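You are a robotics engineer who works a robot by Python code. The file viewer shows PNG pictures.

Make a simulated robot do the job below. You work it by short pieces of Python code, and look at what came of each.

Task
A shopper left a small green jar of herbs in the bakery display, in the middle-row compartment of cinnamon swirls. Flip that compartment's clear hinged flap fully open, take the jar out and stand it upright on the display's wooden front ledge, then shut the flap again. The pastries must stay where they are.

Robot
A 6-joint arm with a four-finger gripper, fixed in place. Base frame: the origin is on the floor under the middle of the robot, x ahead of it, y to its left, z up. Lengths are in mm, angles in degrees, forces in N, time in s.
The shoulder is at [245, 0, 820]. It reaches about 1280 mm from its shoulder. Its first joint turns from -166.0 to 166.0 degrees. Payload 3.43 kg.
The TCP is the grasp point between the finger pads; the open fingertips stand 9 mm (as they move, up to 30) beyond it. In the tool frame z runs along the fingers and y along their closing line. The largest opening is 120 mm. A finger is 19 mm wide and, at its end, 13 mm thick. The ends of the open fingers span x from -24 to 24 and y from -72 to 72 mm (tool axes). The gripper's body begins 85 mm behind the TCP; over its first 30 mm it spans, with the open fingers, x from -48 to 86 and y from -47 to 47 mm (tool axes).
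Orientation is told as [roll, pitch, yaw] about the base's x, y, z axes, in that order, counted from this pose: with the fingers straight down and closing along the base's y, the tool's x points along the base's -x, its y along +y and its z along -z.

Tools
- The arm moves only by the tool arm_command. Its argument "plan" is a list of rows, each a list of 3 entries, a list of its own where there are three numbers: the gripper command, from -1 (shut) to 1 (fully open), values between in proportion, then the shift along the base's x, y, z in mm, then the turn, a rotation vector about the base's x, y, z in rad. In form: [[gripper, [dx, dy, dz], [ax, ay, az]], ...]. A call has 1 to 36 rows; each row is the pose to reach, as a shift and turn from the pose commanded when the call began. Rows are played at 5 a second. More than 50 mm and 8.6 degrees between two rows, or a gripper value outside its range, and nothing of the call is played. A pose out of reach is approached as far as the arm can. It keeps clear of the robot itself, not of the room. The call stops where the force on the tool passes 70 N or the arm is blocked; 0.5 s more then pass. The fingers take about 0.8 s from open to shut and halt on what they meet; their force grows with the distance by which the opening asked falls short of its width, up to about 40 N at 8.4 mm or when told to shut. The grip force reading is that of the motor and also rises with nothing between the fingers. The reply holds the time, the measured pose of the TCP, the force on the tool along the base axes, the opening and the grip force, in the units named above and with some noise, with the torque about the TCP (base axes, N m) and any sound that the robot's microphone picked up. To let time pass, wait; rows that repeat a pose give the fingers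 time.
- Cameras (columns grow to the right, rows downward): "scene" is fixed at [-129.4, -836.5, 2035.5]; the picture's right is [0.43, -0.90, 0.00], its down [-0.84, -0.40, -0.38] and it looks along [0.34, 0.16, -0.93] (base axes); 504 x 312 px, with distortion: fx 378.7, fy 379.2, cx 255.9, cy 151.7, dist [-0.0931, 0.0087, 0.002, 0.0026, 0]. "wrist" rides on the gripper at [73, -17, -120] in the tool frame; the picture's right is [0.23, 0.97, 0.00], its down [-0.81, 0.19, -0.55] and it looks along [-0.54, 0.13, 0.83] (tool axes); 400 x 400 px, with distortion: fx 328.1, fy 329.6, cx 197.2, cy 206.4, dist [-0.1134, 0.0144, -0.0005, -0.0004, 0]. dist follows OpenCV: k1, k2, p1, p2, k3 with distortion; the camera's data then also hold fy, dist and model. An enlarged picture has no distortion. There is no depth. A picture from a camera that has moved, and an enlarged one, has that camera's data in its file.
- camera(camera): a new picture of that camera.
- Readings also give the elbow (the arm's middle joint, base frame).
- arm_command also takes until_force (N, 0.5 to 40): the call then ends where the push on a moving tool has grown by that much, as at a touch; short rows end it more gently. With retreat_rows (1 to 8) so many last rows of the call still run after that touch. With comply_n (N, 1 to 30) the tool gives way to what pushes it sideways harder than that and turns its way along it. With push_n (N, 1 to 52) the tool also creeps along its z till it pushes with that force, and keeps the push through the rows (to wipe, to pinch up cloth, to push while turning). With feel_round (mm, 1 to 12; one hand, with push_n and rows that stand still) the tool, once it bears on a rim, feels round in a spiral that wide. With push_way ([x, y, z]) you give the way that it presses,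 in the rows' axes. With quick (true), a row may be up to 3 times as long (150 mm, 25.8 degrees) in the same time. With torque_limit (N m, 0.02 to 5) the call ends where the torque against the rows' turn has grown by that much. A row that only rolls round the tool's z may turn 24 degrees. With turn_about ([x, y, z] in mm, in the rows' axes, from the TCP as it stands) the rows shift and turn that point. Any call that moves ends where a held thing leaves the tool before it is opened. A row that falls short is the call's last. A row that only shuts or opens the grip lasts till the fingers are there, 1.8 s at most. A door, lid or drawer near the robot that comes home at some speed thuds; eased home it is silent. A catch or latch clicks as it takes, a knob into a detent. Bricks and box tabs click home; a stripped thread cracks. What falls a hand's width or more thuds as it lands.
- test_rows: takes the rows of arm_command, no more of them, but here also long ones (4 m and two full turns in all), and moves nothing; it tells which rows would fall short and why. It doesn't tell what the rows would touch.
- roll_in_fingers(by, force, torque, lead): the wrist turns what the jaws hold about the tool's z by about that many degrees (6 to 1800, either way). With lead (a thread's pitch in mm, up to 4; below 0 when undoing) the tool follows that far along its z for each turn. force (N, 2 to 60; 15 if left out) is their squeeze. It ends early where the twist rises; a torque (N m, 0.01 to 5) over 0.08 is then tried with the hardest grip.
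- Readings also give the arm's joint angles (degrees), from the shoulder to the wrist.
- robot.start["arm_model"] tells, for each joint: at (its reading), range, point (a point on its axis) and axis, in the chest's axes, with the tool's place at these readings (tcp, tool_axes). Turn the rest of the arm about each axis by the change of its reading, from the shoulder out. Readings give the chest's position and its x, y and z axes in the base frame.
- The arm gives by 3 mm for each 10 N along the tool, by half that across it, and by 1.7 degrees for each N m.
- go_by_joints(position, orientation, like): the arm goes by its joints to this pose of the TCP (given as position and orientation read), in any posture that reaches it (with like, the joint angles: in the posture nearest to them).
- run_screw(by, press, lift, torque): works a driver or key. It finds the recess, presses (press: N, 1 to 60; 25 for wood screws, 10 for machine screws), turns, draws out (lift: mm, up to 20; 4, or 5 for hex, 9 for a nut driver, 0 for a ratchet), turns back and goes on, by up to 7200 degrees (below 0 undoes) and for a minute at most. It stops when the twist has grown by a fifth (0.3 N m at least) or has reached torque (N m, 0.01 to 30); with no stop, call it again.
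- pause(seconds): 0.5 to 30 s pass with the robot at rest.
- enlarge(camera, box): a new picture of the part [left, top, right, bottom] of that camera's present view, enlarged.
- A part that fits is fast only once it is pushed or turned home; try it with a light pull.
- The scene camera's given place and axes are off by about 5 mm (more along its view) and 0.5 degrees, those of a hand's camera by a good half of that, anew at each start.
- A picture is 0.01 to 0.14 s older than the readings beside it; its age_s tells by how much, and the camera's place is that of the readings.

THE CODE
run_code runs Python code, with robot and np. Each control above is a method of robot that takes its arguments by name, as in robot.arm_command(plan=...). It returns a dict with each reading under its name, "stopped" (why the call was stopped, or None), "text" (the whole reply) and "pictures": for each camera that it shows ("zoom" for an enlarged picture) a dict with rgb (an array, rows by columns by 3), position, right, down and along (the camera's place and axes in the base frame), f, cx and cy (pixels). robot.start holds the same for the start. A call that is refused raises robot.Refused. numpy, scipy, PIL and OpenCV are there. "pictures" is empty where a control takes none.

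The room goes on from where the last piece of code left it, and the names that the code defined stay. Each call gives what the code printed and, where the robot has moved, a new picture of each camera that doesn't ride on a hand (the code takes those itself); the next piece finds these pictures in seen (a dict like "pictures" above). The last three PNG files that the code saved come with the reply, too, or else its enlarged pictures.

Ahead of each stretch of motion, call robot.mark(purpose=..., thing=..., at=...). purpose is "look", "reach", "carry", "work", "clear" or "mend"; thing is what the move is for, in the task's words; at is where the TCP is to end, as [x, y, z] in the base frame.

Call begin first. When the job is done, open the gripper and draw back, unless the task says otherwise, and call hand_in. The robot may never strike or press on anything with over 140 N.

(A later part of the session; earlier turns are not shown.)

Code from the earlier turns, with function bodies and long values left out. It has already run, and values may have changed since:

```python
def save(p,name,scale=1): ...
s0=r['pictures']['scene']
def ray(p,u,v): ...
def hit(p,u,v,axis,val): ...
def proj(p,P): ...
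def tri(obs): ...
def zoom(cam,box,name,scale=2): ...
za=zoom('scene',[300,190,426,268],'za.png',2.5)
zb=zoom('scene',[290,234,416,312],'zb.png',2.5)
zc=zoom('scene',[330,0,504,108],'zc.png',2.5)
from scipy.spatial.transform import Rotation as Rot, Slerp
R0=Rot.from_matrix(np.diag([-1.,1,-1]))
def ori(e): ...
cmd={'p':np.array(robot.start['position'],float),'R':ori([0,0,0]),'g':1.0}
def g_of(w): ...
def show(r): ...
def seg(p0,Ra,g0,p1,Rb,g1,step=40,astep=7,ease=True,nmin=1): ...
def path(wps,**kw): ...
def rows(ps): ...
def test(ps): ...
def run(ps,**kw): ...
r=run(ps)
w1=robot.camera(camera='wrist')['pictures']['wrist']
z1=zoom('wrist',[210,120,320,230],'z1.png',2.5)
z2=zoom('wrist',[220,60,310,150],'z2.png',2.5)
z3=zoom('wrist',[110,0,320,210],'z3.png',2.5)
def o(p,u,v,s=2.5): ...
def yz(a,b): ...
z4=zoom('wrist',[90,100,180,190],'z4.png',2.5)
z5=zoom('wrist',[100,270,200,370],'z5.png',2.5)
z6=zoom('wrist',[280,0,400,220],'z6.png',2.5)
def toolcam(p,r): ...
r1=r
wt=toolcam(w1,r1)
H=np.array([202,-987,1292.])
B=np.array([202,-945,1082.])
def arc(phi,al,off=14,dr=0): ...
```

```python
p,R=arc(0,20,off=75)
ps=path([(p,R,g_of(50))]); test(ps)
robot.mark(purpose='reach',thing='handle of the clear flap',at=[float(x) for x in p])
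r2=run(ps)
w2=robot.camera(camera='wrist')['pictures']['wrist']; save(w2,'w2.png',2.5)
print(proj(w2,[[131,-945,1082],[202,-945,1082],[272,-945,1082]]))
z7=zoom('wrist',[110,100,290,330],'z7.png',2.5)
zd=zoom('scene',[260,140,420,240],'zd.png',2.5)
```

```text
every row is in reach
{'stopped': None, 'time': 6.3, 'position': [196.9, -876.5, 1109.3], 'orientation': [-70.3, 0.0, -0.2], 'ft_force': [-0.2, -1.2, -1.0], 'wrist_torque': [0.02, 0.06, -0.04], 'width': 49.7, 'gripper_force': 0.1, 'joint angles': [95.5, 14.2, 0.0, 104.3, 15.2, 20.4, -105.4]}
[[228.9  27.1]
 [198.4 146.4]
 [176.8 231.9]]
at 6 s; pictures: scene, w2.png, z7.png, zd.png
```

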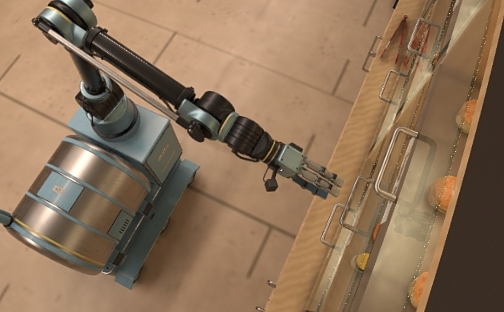

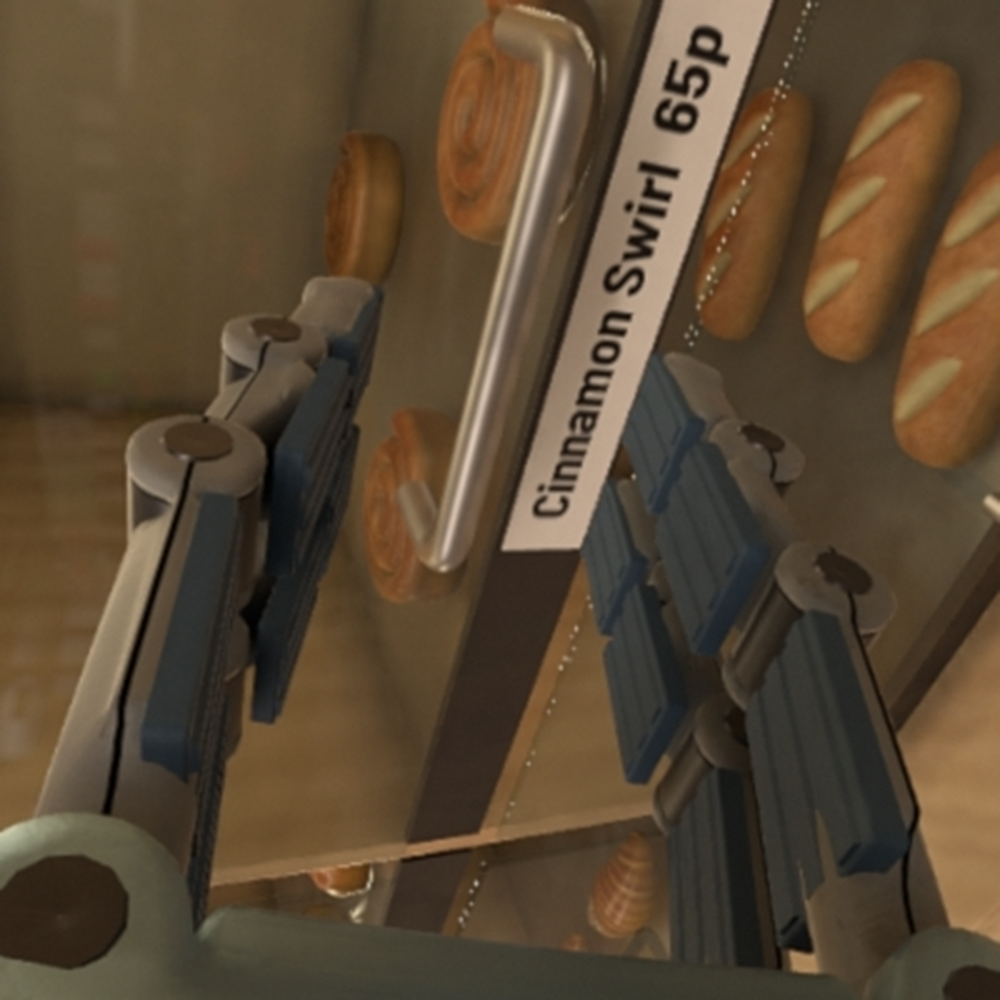

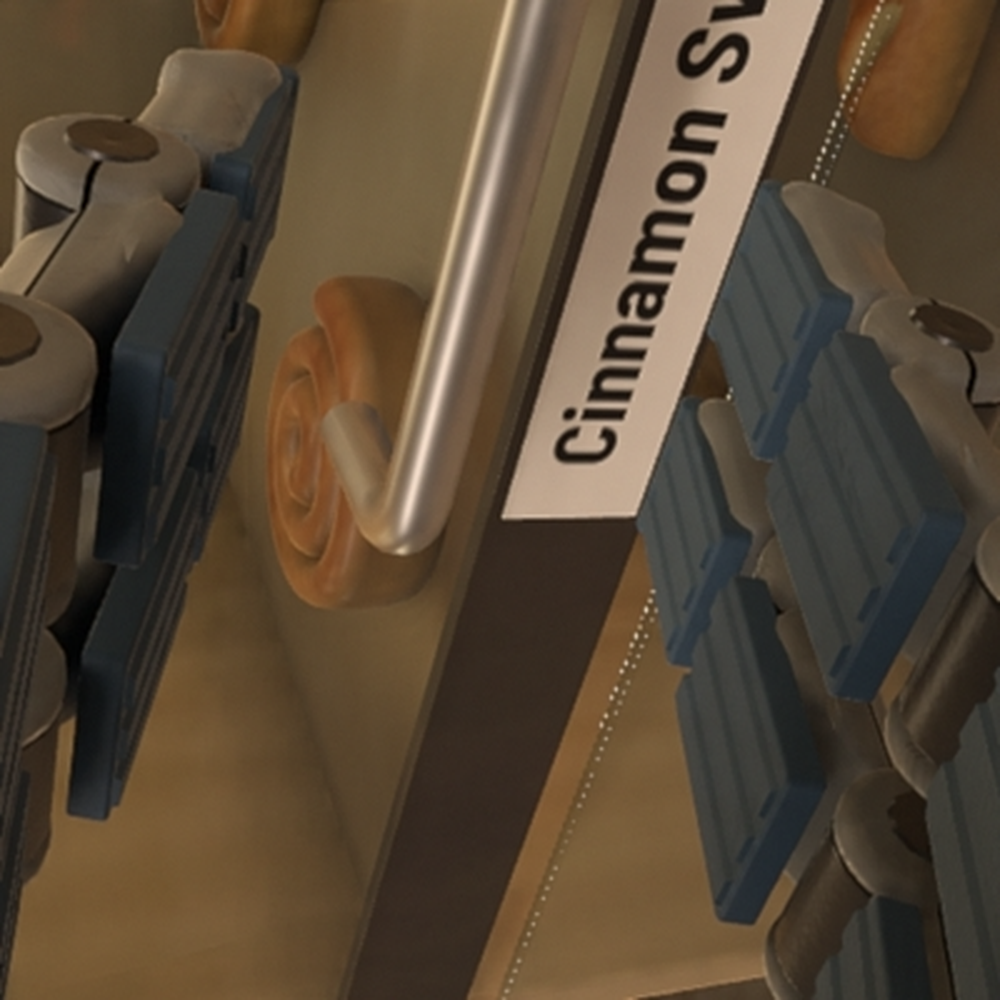

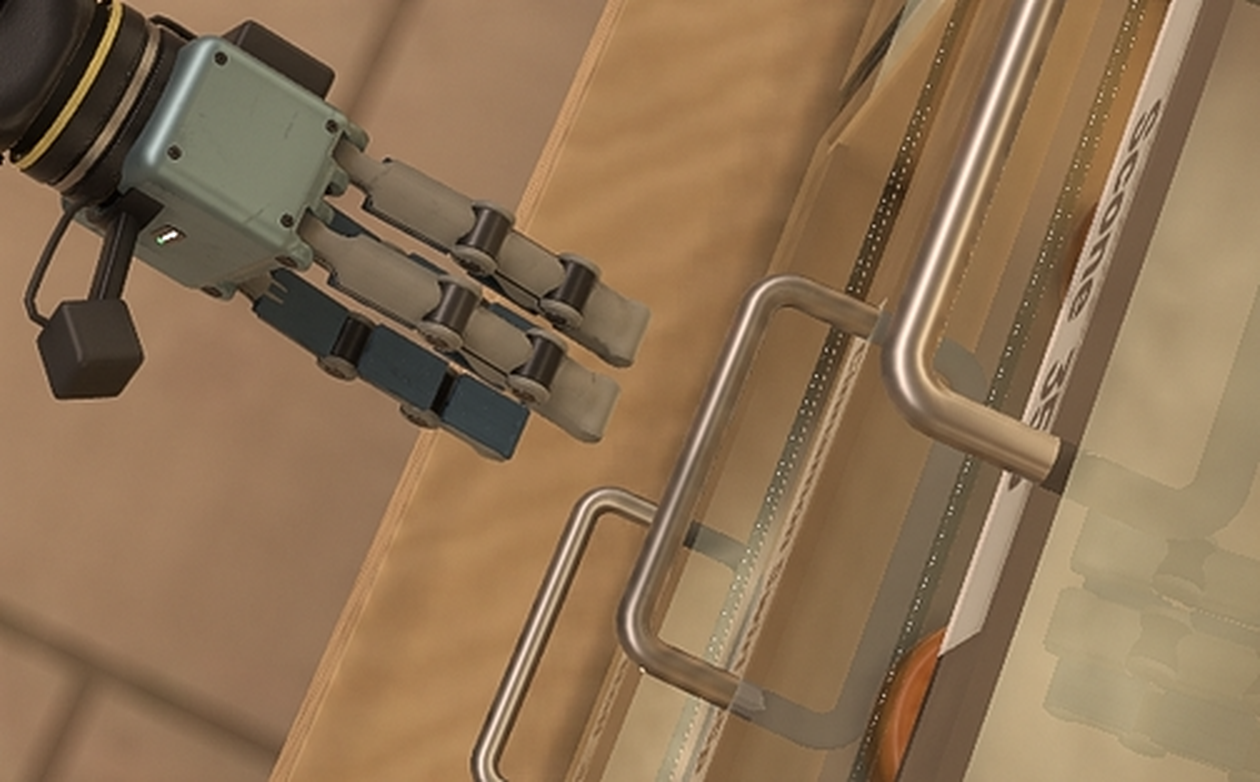

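```python
rr=robot.camera(camera='wrist'); print(rr['text']); print(cmd['p'])
wt2=toolcam(z7,r2); print(wt2['position'])
for u,v in [(762,183),(710,327),(752,447),(825,300),(683,398),(638,517),(668,658)]: print('R',hit(*o(wt2,u,v),1,25))
for u,v in [(298,72),(275,235),(260,310)]: print('L',hit(*o(wt2,u,v),1,-25))
print('bar w1-w2',yz(o(z1,510,520),o(z7,490,200)),'scene-w2',yz(o(za,465,130),o(z7,490,200)))
OBS={
'cb':[('w',o(z1,552,215)),('s',o(za,415,325)),('w',o(w2,563,48))],
'ca':[('w',o(z1,447,850)),('s',o(zd,778,295)),('w',o(z7,405,525))],
'fb':[('w',o(z1,455,192)),('s',o(za,545,394)),('w',o(w2,510,28))],
'fa':[('w',o(z1,355,810)),('s',o(zd,878,328)),('w',o(z7,348,425))],
'lid':[('w',o(z2,297,500)),('s',o(zb,738,268))],
'l1':[('w',o(z1,630,69)),('s',o(za,482,528))],
'l2':[('w',o(z1,753,83)),('s',o(za,456,548))],
'l3':[('w',o(z1,472,918)),('w',o(z7,502,519))],
'l4':[('w',o(z1,590,913)),('w',o(z7,637,516))],
't1':[('w',o(z4,439,110)),('s',o(za,848,305))],
't2':[('w',o(z4,664,135)),('s',o(za,793,342))],
'lowb':[('w',o(z6,833,718)),('s',o(za,220,497))],
}
from scipy.optimize import least_squares
def adj(kind,p,x):
    t=x[0:3] if kind=='w' else x[6:9]; w=x[3:6] if kind=='w' else x[9:12]
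    M=np.stack([p['right'],p['down'],p['along']],1); q=dict(p)
    q['position']=np.array(p['position'])+M@t
    M2=M@Rot.from_rotvec(np.radians(w)).as_matrix()
    q['right'],q['down'],q['along']=M2.T; return q
def bundle(OBS,extra=None):
    ks=list(OBS); X0=np.concatenate([tri([a for _,a in OBS[k]])[0] for k in ks])
    sig=np.array([2,2,2,.2,.2,.2,4,4,7,.35,.35,.35])
    def f(x):
        res=list(x[:12]/sig); P={k:x[12+3*i:15+3*i] for i,k in enumerate(ks)}
        for k in ks:
            for kind,(p,u,v) in OBS[k]:
                oo,d=ray(adj(kind,p,x),u,v); e=P[k]-oo; res+=list((e-d*(d@e))/0.8)
        res+=[(P['ca'][2]-P['cb'][2])/.5,(P['l1'][2]-P['l3'][2])/.5,(P['l2'][2]-P['l4'][2])/.5,(P['t1'][0]-P['l1'][0])/.5,(P['t1'][1]-P['l1'][1])/.7,(P['t2'][1]-P['l2'][1])/.7]
        return np.array(res)
    s=least_squares(f,np.concatenate([np.zeros(12),X0])); print('cost',s.cost,np.round(s.x[:12],2).tolist())
    for i,k in enumerate(ks): print(k,s.x[12+3*i:15+3*i])
    return s.x[:12]
cal=bundle(OBS)
def ow(p,u,v,s=2.5): return o(adj('w',p,cal),u,v,s)
def os_(p,u,v,s=2.5): return o(adj('s',p,cal),u,v,s)
print('bar',yz(os_(za,465,130),ow(z7,490,200)),yz(os_(za,465,130),ow(z1,510,520)))
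print('top edge',yz(ow(z4,712,520),os_(za,755,300)))
print('finger lower tip corner in scene',hit(*os_(zd,512,452),2,1109.3-25*.94-26*.34), hit(*os_(zd,530,408),2,1109.3-25*.94-26*.34), 'y exp', -876.5+25*.34-26*.94)
```

```text
taken
[ 202.  -874.5 1107.7]
[  75.3  -17.1 -120.5]
R [25.4 25.  22.1]
R [ 7.5 25.  21.8]
R [ 9.  25.  -5.7]
R [27.1 25.  -8.9]
R [-2.5 25.  22.2]
R [-20.8  25.   22.9]
R [-18.6  25.   -6.2]
L [ 29.6 -25.   11.3]
L [  9.4 -25.   17.7]
L [  2.7 -25.   12.9]
bar w1-w2 (array([ 192.2, -943.2, 1083.6]), np.float64(200.20380714576547)) scene-w2 (array([ 194.3, -944.7, 1082.9]), np.float64(200.89898644358527))
cost 8.204264032933168 [-0.65, 0.52, 1.96, 0.16, -0.01, -0.06, -5.76, 2.39, -5.52, -0.34, -0.05, -0.3]
cb [ 129.2 -950.4 1082.9]
ca [ 265.  -949.4 1082.5]
fb [ 128.3 -986.8 1082.6]
fa [ 268.1 -985.  1082.5]
lid [   63.5 -1033.6  1096.3]
l1 [  98.9 -991.4 1039.1]
l2 [  99.  -992.  1004.7]
l3 [ 298.5 -993.1 1039.1]
l4 [ 298.2 -992.9 1004.7]
t1 [  98.8 -991.8 1338.3]
t2 [  98.4 -992.2 1304.2]
lowb [ 129.8 -947.8  787.7]
bar (array([ 184.3, -943.3, 1084.2]), np.float64(200.64828205433986)) (array([ 184. , -943.2, 1085.2]), np.float64(191.10052692773837))
top edge (array([ 154.5, -984.8, 1294.2]), np.float64(106.38501384360978))
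finger lower tip corner in scene [ 174.2 -888.3 1077. ] [ 191.2 -888.1 1077. ] y exp -892.44
at 6 s; pictures: none, as the robot has not moved
```

```python
H=np.array([198.5,-986.5,1292.5]);B=np.array([198.5,-944,1083.5])
cmd['p']=np.array(r2['position'],float)
p,R=arc(0,20,off=11)
ps=path([(p,R,g_of(36))],step=22)+[(p,R,g_of(5))]
robot.mark(purpose='reach',thing='handle of the clear flap',at=[float(x) for x in p])
r3=run(ps); print(p)
w3=robot.camera(camera='wrist')['pictures']['wrist']; save(w3,'w3.png',2.5)
zd=zoom('scene',[280,140,420,240],'zd.png',2)
```

```text
{'stopped': None, 'time': 8.1, 'position': [201.5, -931.1, 1088.5], 'orientation': [-70.3, 0.1, 0.0], 'ft_force': [1.6, 0.4, 0.6], 'wrist_torque': [0.01, -0.04, 0.01], 'width': 11.8, 'gripper_force': 32.6, 'joint angles': [94.8, 20.9, 0.0, 104.8, 13.8, 20.4, -103.9]}
[ 198.5 -933.7 1087.3]
at 8 s; pictures: scene, w3.png, zd.png
```

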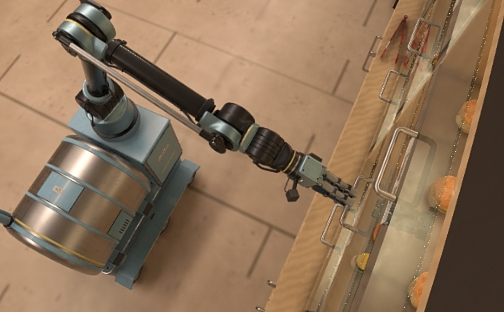

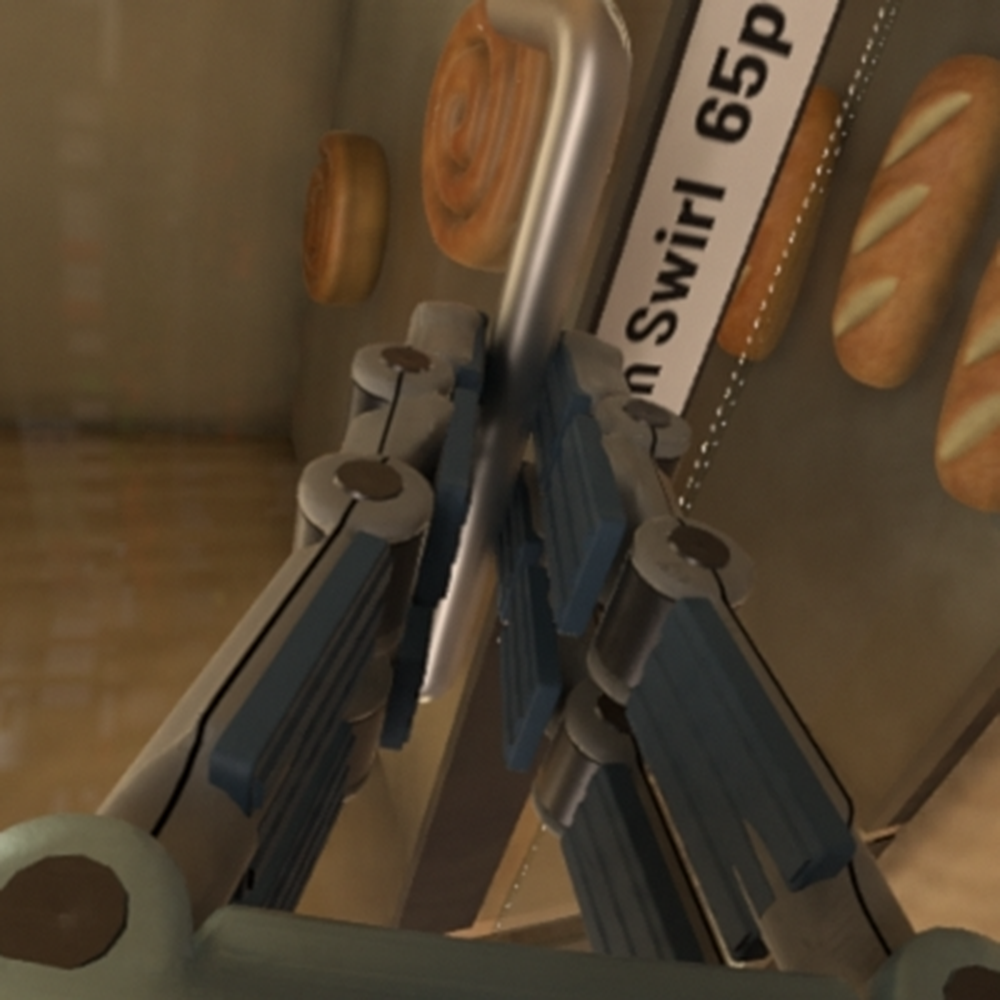

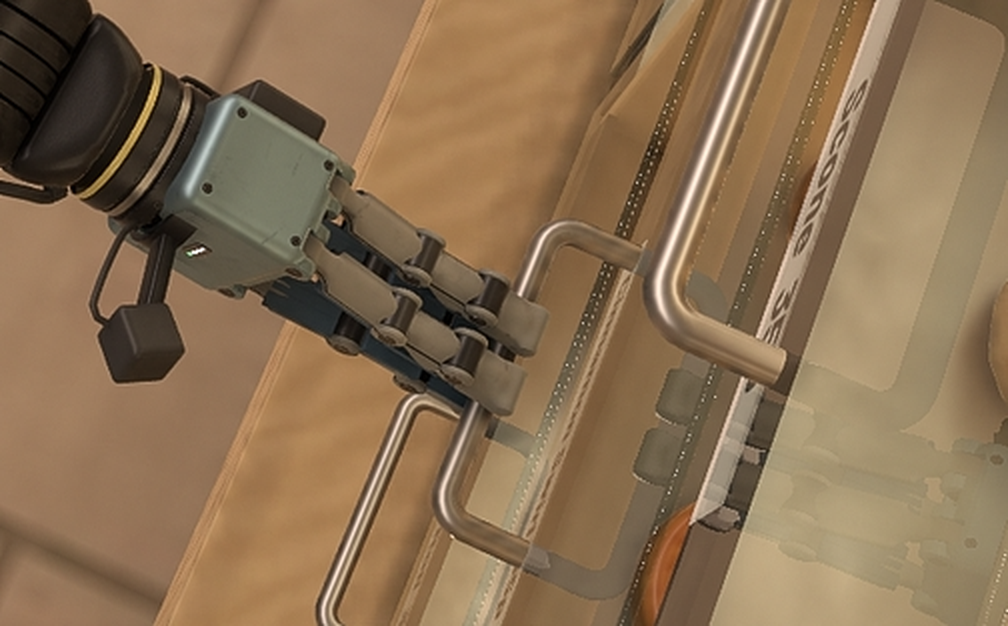

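```python
print(r3['text'])
for i in range(3):
    q=robot.camera(camera='wrist'); print(q.keys(), q['pictures']['wrist']['position'])
wt3=toolcam(adj('w',w3,cal),r3); print(toolcam(w3,r3)['position'])
print('bar',yz(os_(zd,467,450,2),ow(w3,556,200)), yz(ow(z1,510,520),ow(w3,556,200)))
print('tip in scene', hit(*os_(zd,522,395,2),2,1092), 'bar', hit(*os_(zd,467,450,2),2,1083.5))
```

```text
time: 8.1
position: [201.5, -931.1, 1088.5]
orientation: [-70.3, 0.1, 0.0]
ft_force: [1.6, 0.4, 0.6]
wrist_torque: [0.01, -0.04, 0.01]
width: 11.8
gripper_force: 32.6
joint angles: [94.8, 20.9, 0.0, 104.8, 13.8, 20.4, -103.9]
elbow: [228.6, -176.1, 1285.6]
joints allow a turn about the tool's z of: [270.0, -70.0]
chest position: [255.3, -0.6, 816.5]
chest axes: [[0.9999, -0.0001, -0.0132], [0.0001, 1.0, 0.0], [0.0132, 0.0, 0.9999]]
dict_keys(['stopped', 'text', 'taken', 'pictures']) [ 127.9 -823.1 1144.9]
dict_keys(['stopped', 'text', 'taken', 'pictures']) [ 127.9 -823.1 1144.9]
dict_keys(['stopped', 'text', 'taken', 'pictures']) [ 127.9 -823.1 1144.9]
[  73.7  -16.6 -120.6]
bar (array([ 158.4, -946.5, 1083.5]), np.float64(155.44127460361153)) (array([ 191.1, -943.3, 1085.2]), np.float64(154.74524904465008))
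tip in scene [ 187.5 -957.9 1092. ] bar [ 158.4 -946.5 1083.5]
at 8 s; pictures: none, as the robot has not moved
```

```python
OFF=13
base=cmd['p']-arc(0,20,off=OFF)[0]; print(base)
def arcpath(phi0,al0,phi1,al1,g,dphi=5,dr0=0,dr1=0,ease=(True,True)):
    n=max(1,int(np.ceil(abs(phi1-phi0)/dphi))); w=list(np.ones(n))
    if ease[0]: w=[.3,.65]+w
    if ease[1]: w=w+[.5]
    s=np.cumsum(w)/np.sum(w); out=[]
    for t in s:
        p,R=arc(phi0+(phi1-phi0)*t,al0+(al1-al0)*t,off=OFF,dr=dr0+(dr1-dr0)*t); out.append((p+base,R,g))
    return out
def state(r):
    Rt=(ori(r['orientation'])*R0).as_matrix(); b=np.array(r['position'])+OFF*Rt[:,2]; v=(b-H)[1:]; v0=(B-H)[1:]
    ang=np.degrees(np.arctan2(v[0],-v[1])-np.arctan2(v0[0],-v0[1])); u=v/np.linalg.norm(v); t=np.array([-u[1],u[0]]); F=np.array(r['ft_force'])[1:]
    print('phi %.1f rad %.1f (%.1f) Frad %.1f Ftan %.1f'%(ang,np.linalg.norm(v),np.linalg.norm(v0),F@u,F@t),b)
G=g_of(5)
ps=arcpath(0,20,45,34,G); test(ps)
robot.mark(purpose='work',thing='clear hinged flap: flip it open',at=[float(x) for x in ps[-1][0]])
r4=run(ps); state(r4); print(ps[-1][0])
w4=robot.camera(camera='wrist')['pictures']['wrist']; save(w4,'w4.png',2)
zd=zoom('scene',[200,100,440,300],'zd.png',2)
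```

```text
[ 0.  -1.9 -0.7]
every row is in reach
{'stopped': None, 'time': 10.8, 'position': [202.5, -794.9, 1179.8], 'orientation': [-55.0, 0.1, -0.3], 'ft_force': [-2.3, 15.8, -15.6], 'wrist_torque': [0.65, 0.0, -0.12], 'width': 11.8, 'gripper_force': 33.3, 'joint angles': [95.7, 6.6, 0.0, 89.1, 8.3, 35.4, -99.4]}
phi 44.9 rad 217.2 (213.3) Frad 21.8 Ftan -4.3 [ 202.4 -805.5 1172.3]
[ 198.5 -799.8 1181.4]
at 11 s; pictures: scene, w4.png, zd.png
```

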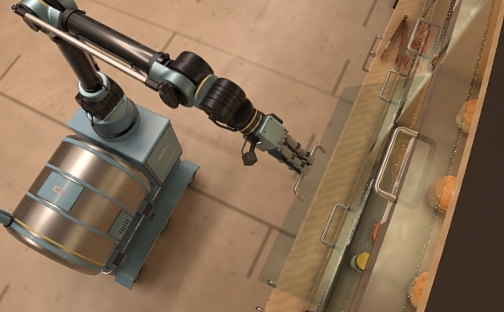

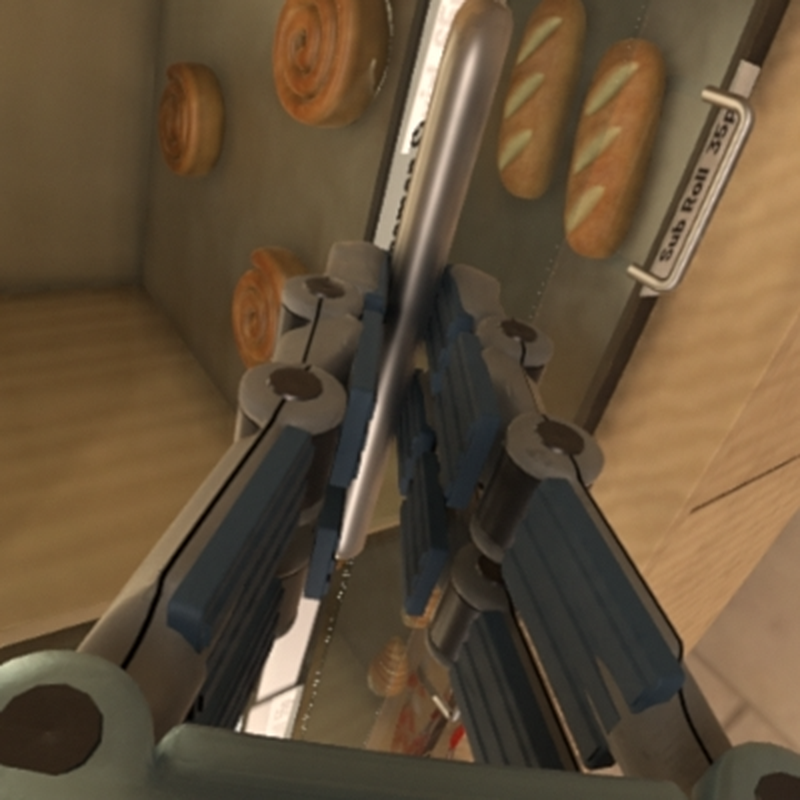

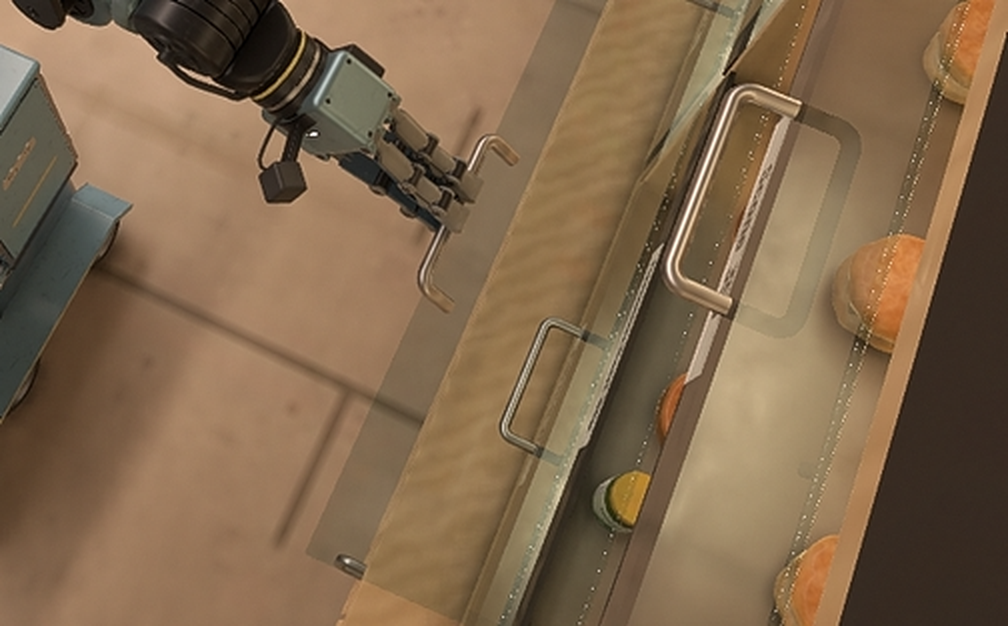

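```python
H=np.array([198.5,-982.3,1294.5])
ps=arcpath(45,34,84,47,G); print(ps[0][0]-cmd['p']); test(ps)
robot.mark(purpose='work',thing='clear hinged flap: flip it open',at=[float(x) for x in ps[-1][0]])
r5=run(ps); state(r5); print(ps[-1][0])
w5=robot.camera(camera='wrist')['pictures']['wrist']; save(w5,'w5.png',2)
zd=zoom('scene',[180,80,440,312],'zd.png',2)
```

```text
[0.  5.2 1.5]
every row is in reach
{'stopped': None, 'time': 13.4, 'position': [201.5, -757.7, 1318.9], 'orientation': [-42.2, -0.3, -0.2], 'ft_force': [5.8, 5.2, -7.3], 'wrist_torque': [0.44, 0.0, -0.14], 'width': 11.8, 'gripper_force': 34.1, 'joint angles': [96.1, 11.6, 0.0, 64.0, 6.3, 48.2, -97.9]}
phi 83.6 rad 216.4 (214.4) Frad 4.7 Ftan -7.6 [ 201.5 -766.4 1309.3]
[ 198.5 -761.5 1319.4]
at 13 s; pictures: scene, w5.png, zd.png
```

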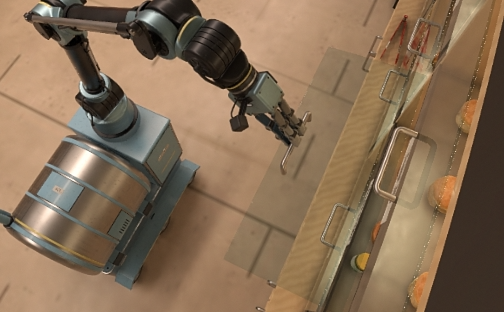

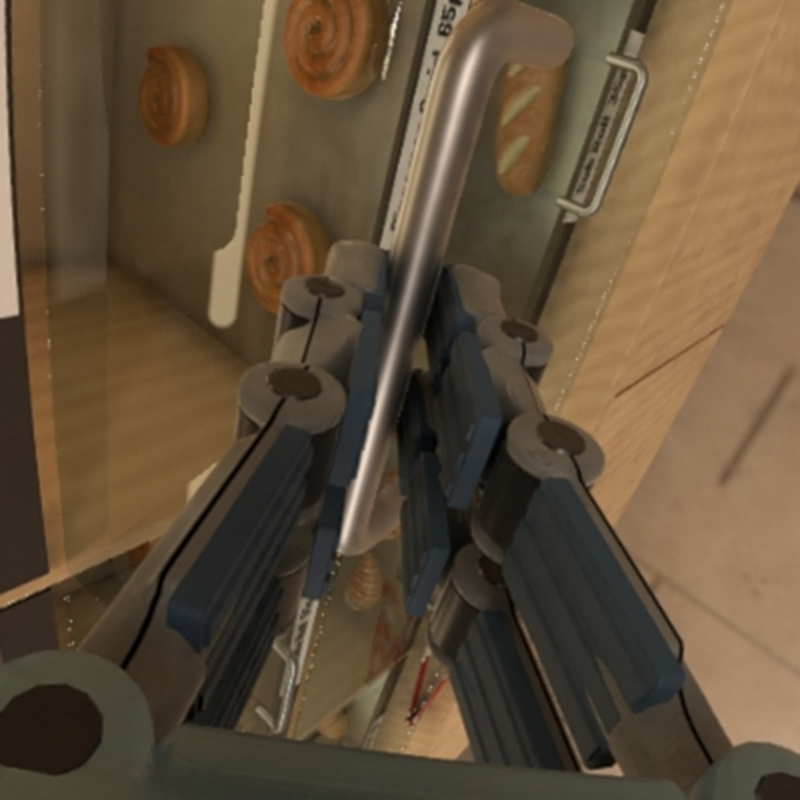

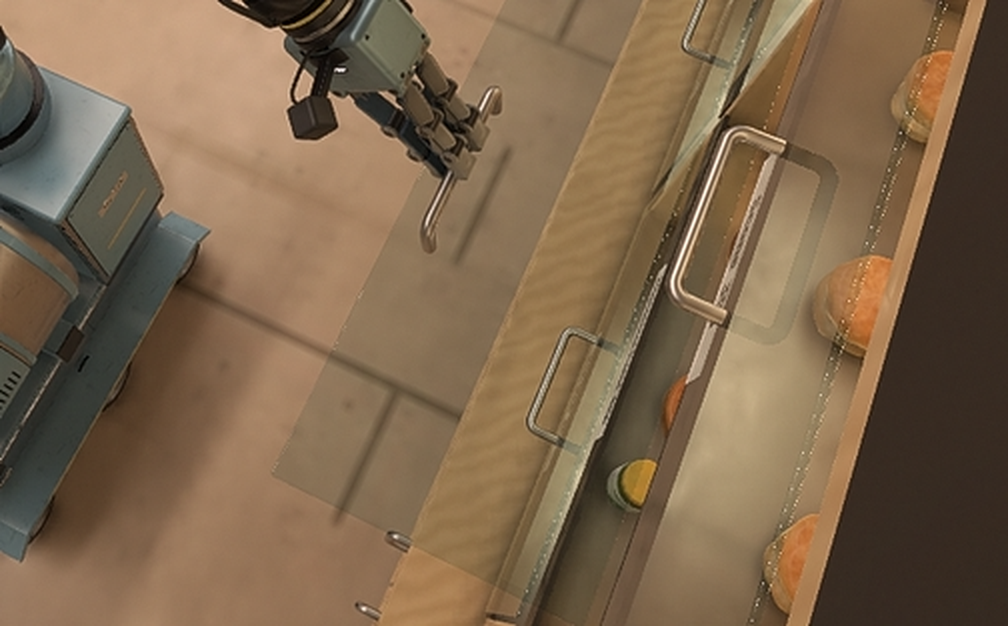

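```python
ps=arcpath(84,47,116,40,G,dphi=2,dr1=0.5,ease=(False,False)); test(ps)
robot.mark(purpose='work',thing='clear hinged flap: open it to its stop',at=[float(x) for x in ps[-1][0]])
r6=run(ps,until_force=12); state(r6); print(ps[-1][0]); print(r6['text'])
w6=robot.camera(camera='wrist')['pictures']['wrist']; save(w6,'w6.png',2)
zd=zoom('scene',[180,60,440,312],'zd.png',2)
```

```text
every row is in reach
time: 16.8
position: [202.1, -768.0, 1385.8]
orientation: [-45.5, 0.0, -0.4]
ft_force: [1.1, 3.3, -11.6]
wrist_torque: [0.32, -0.02, -0.14]
width: 11.8
gripper_force: 32.5
joint angles: [96.0, 16.2, 0.0, 54.0, 6.5, 44.9, -97.9]
elbow: [231.7, -138.9, 1297.8]
joints allow a turn about the tool's z of: [260.0, -70.0]
chest position: [255.4, -0.7, 816.4]
chest axes: [[0.9999, -0.0001, -0.0133], [0.0001, 1.0, 0.0002], [0.0133, -0.0002, 0.9999]]
stopped in row 10: the force on the tool changed by as much as was asked; the commanded pose now lies on the row's line, as far along as the tool got
phi 101.6 rad 220.9 (214.4) Frad -1.3 Ftan -12.0 [ 202.  -777.3 1376.7]
[ 198.5 -801.  1429.4]
time: 16.8
position: [202.1, -768.0, 1385.8]
orientation: [-45.5, 0.0, -0.4]
ft_force: [1.1, 3.3, -11.6]
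wrist_torque: [0.32, -0.02, -0.14]
width: 11.8
gripper_force: 32.5
joint angles: [96.0, 16.2, 0.0, 54.0, 6.5, 44.9, -97.9]
elbow: [231.7, -138.9, 1297.8]
joints allow a turn about the tool's z of: [260.0, -70.0]
chest position: [255.4, -0.7, 816.4]
chest axes: [[0.9999, -0.0001, -0.0133], [0.0001, 1.0, 0.0002], [0.0133, -0.0002, 0.9999]]
stopped in row 10: the force on the tool changed by as much as was asked; the commanded pose now lies on the row's line, as far along as the tool got
at 17 s; pictures: scene, w6.png, zd.png
```

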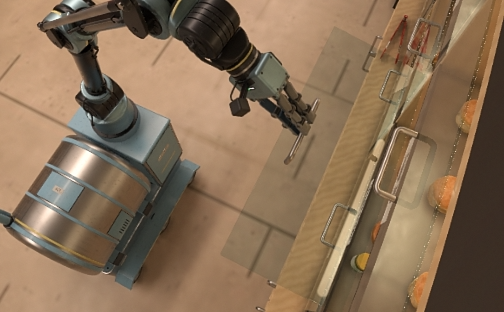

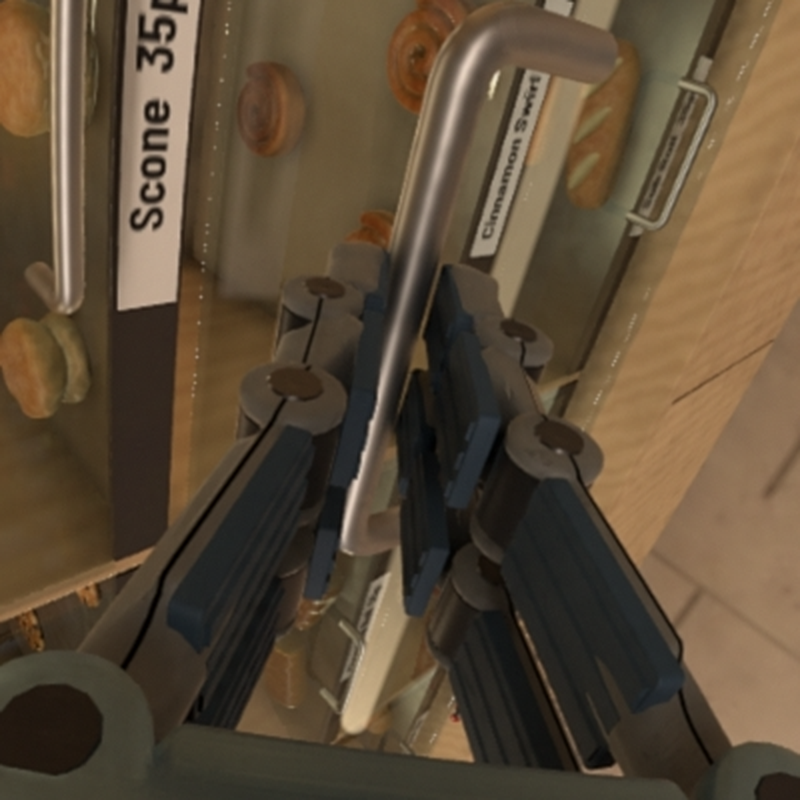

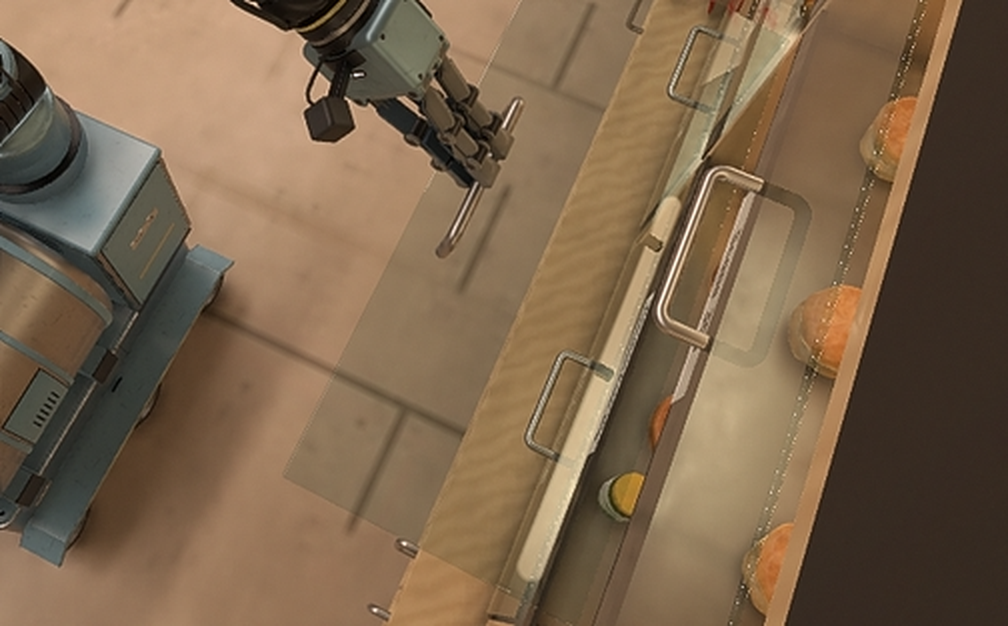

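```python
ze=zoom('scene',[265,90,345,170],'ze.png',2.5)
z8=zoom('wrist',[130,90,290,290],'z8.png',2.5)
print(ps[8][0],ps[9][0])
print('corner',hit(*os_(zd,283,476,2),0,-90))
for phi in (98,100,102,105):
    Rx=Rot.from_euler('x',phi,degrees=True)
    b=H+Rx.apply(B-H); c=H+Rx.apply(np.array([-90,-985,1044.])-H)
    print(phi,b,c,(proj(adj('s',zd,cal),c)+.5)*2,(proj(adj('s',ze,cal),[b+[-70,0,0],b+[70,0,0]]).ravel()+.5)*2.5)
```

```text
[ 198.5 -776.  1384.1] [ 198.5 -778.9 1391. ]
corner [ -90.  -740.7 1337.4]
98 [ 198.5 -778.7 1361.8] [ -90.  -733.9 1326.7] [[276.8 474.2]] [480.6 654.2 749.6  94.9]
100 [ 198.5 -781.2 1368.9] [ -90.  -735.1 1335.3] [[277.2 473.6]] [495.2 646.3 765.8  82.5]
102 [ 198.5 -783.9 1375.8] [ -90.  -736.7 1343.9] [[278.  473.1]] [511.2 639.  783.3  70.4]
105 [ 198.5 -788.4 1386.1] [ -90.  -739.6 1356.7] [[280.  472.7]] [537.8 629.  812.   53.3]
at 17 s; pictures: ze.png, z8.png
```

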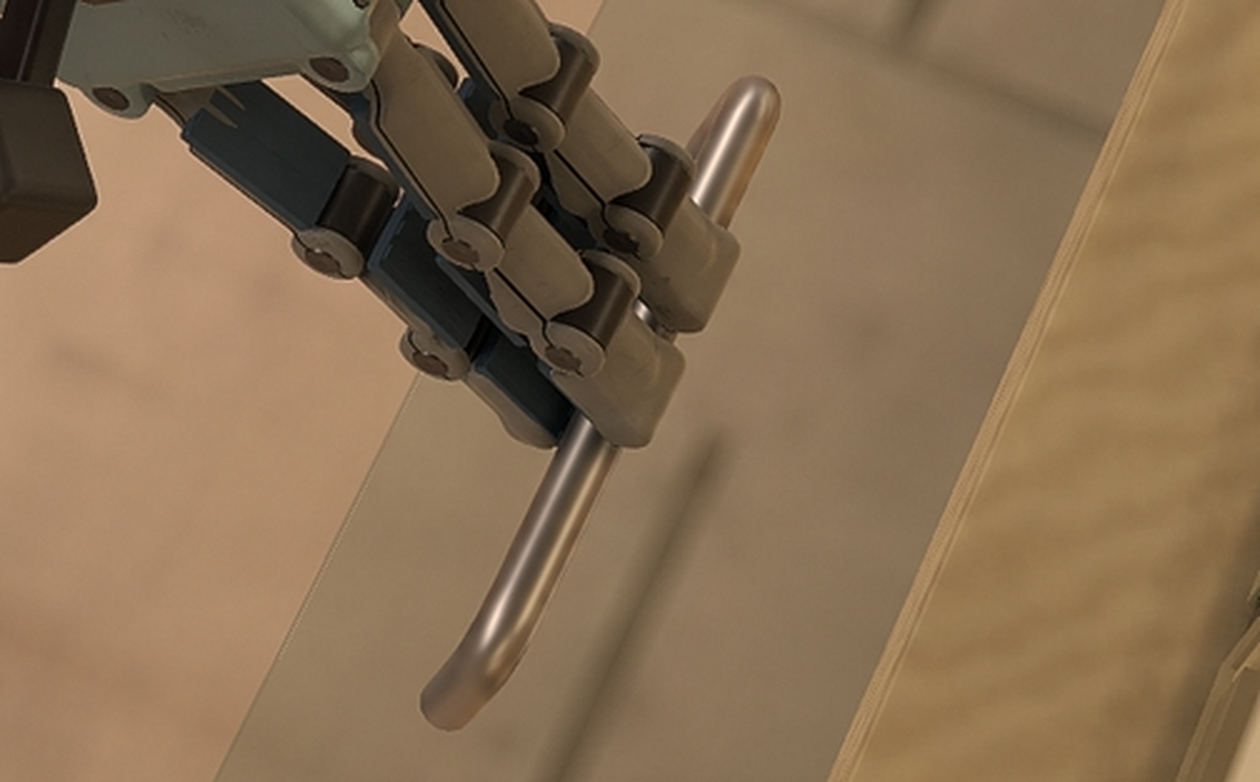

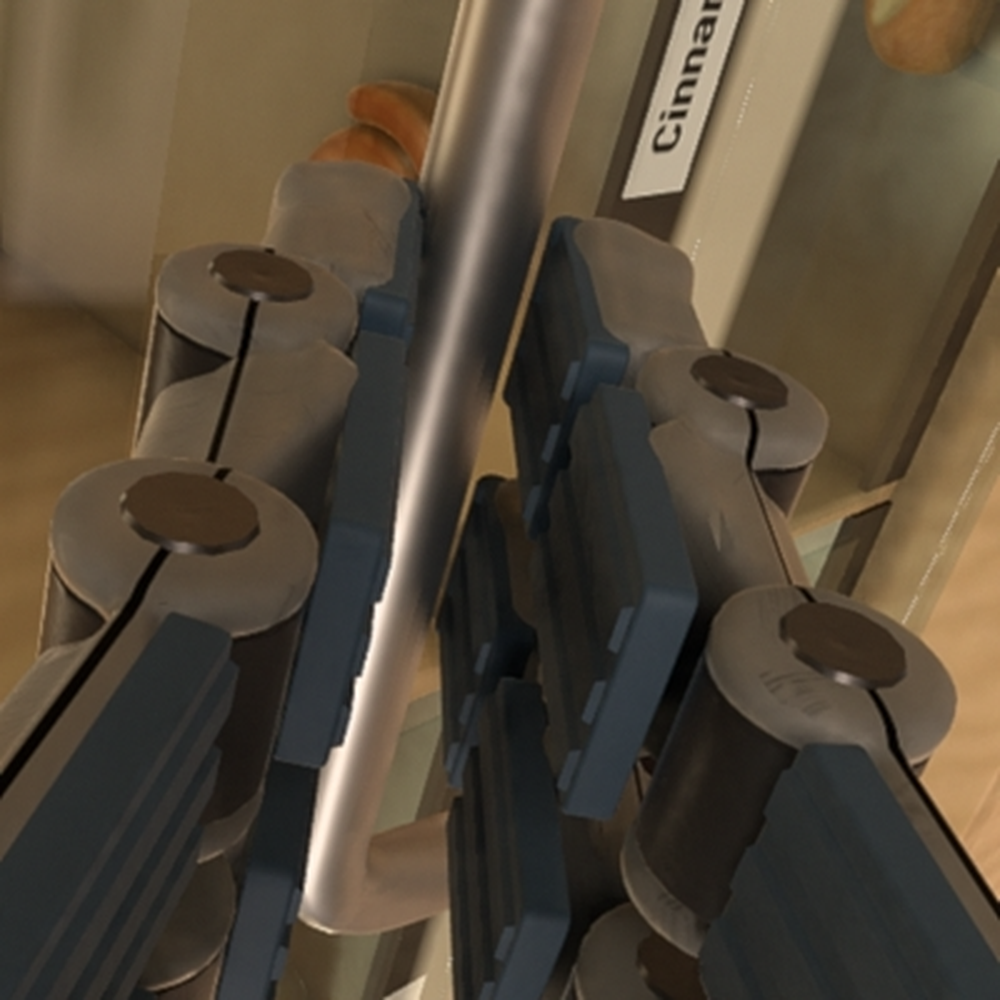

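```python
p=cmd['p']+np.array([0,0.7,-2.2])
robot.mark(purpose='work',thing='clear hinged flap: ease off at its stop before letting go',at=[float(x) for x in p])
r7=run([(p,cmd['R'],G)]*3); state(r7); print(r7['text'])
ze2=zoom('scene',[265,90,345,170],'ze.png',2.5)
```

```text
{'stopped': None, 'time': 17.5, 'position': [202.1, -767.7, 1385.4], 'orientation': [-46.0, -0.1, -0.5], 'ft_force': [-1.5, -1.9, 0.2], 'wrist_torque': [0.03, -0.12, 0.26], 'width': 11.8, 'gripper_force': 32.4, 'joint angles': [96.0, 15.8, 0.0, 54.5, 6.5, 44.4, -97.8]}
phi 101.5 rad 221.0 (214.4) Frad -1.7 Ftan 0.9 [ 202.  -777.1 1376.4]
time: 17.5
position: [202.1, -767.7, 1385.4]
orientation: [-46.0, -0.1, -0.5]
ft_force: [-1.5, -1.9, 0.2]
mean force: [-1.18, -1.72, -0.52]
wrist_torque: [0.03, -0.12, 0.26]
width: 11.8
gripper_force: 32.4
joint angles: [96.0, 15.8, 0.0, 54.5, 6.5, 44.4, -97.8]
elbow: [232.3, -135.4, 1299.0]
joints allow a turn about the tool's z of: [260.0, -70.0]
chest position: [255.2, -0.6, 816.5]
chest axes: [[0.9999, 0.0, -0.0131], [0.0, 1.0, 0.0001], [0.0131, -0.0001, 0.9999]]
at 18 s; pictures: scene, ze.png
```

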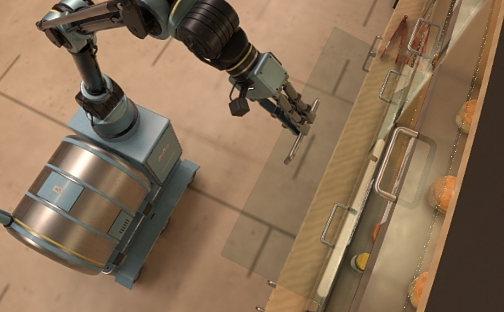

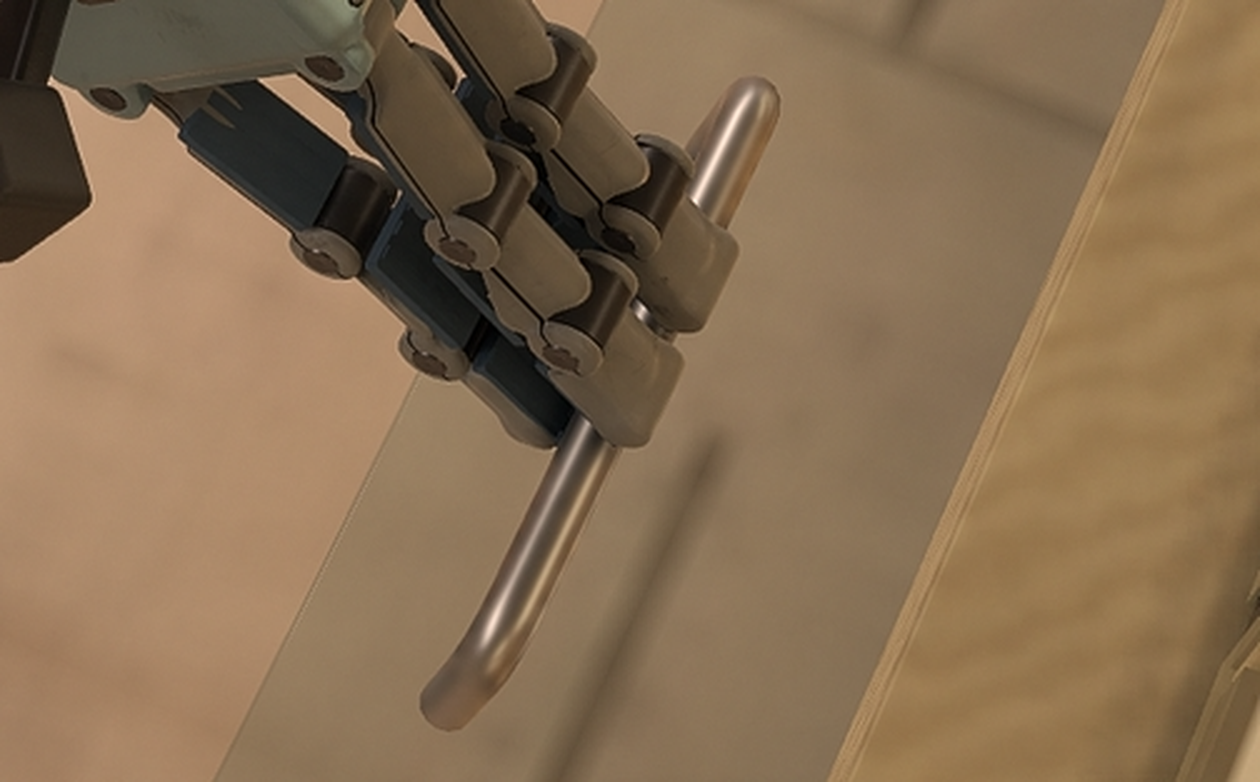

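```python
from scipy.interpolate import BSpline
def flow(ctrl,R1,g1,step=35,rs=(0,1),gs=(0,1),astep=7.5):
    P=np.array([cmd['p']]+[np.array(c,float) for c in ctrl]); k=min(2,len(P)-1); n=len(P)
    kn=np.r_[np.zeros(k),np.linspace(0,1,n-k+1),np.ones(k)]; C=BSpline(kn,P,k)(np.linspace(0,1,600))
    L=np.r_[0,np.cumsum(np.linalg.norm(np.diff(C,axis=0),axis=1))]; a=np.degrees((R1*cmd['R'].inv()).magnitude())
    m=int(np.ceil(max(L[-1]/step,a/astep/(rs[1]-rs[0])))); w=np.r_[.35,.7,np.ones(max(m-2,0)),.7,.35]; s=np.cumsum(w)/w.sum()
    sl=Slerp([0,1],Rot.concatenate([cmd['R'],R1])); out=[]
    for t in s:
        p=np.array([np.interp(t*L[-1],L,C[:,i]) for i in range(3)])
        out.append((p,sl(float(np.clip((t-rs[0])/(rs[1]-rs[0]),0,1))),cmd['g']+(g1-cmd['g'])*float(np.clip((t-gs[0])/(gs[1]-gs[0]),0,1))))
    return out
print('shelf line',hit(*ow(z3,455,272),0,-92),hit(*ow(z3,650,217),0,-92),hit(*ow(z3,858,160),0,-92))
cmd['p']=np.array(r7['position'],float); P_open=cmd['p'].copy(); R_open=ori(r7['orientation'])
first=[(cmd['p'],cmd['R'],g_of(34))]; cmd['g']=g_of(34)
ps=first+flow([[202,-742,1410],[198,-700,1412],[192,-675,1385]],ori([-50,0,0]),g_of(50),step=30,gs=(.4,1)); test(ps)
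robot.mark(purpose='clear',thing='handle of the open flap',at=[192,-675,1385])
r8=run(ps)
ze3=zoom('scene',[265,90,345,170],'ze.png',2)
zf=zoom('scene',[100,0,340,150],'zf.png',2)
w8=robot.camera(camera='wrist')['pictures']['wrist']; save(w8,'w8.png',2.5)
```

```text
shelf line [  -92.  -1428.2  1027.8] [  -92.  -1188.6  1024.3] [  -92.  -1026.7  1020.3]
every row is in reach
{'stopped': None, 'time': 21.0, 'position': [190.9, -674.1, 1381.6], 'orientation': [-50.7, 0.0, -0.2], 'ft_force': [0.2, 0.5, 0.4], 'wrist_torque': [-0.02, -0.05, -0.01], 'width': 50.8, 'gripper_force': 0.1, 'joint angles': [98.6, 0.9, 0.0, 60.1, 10.7, 40.3, -103.1]}
at 21 s; pictures: scene, ze.png, zf.png, w8.png
```

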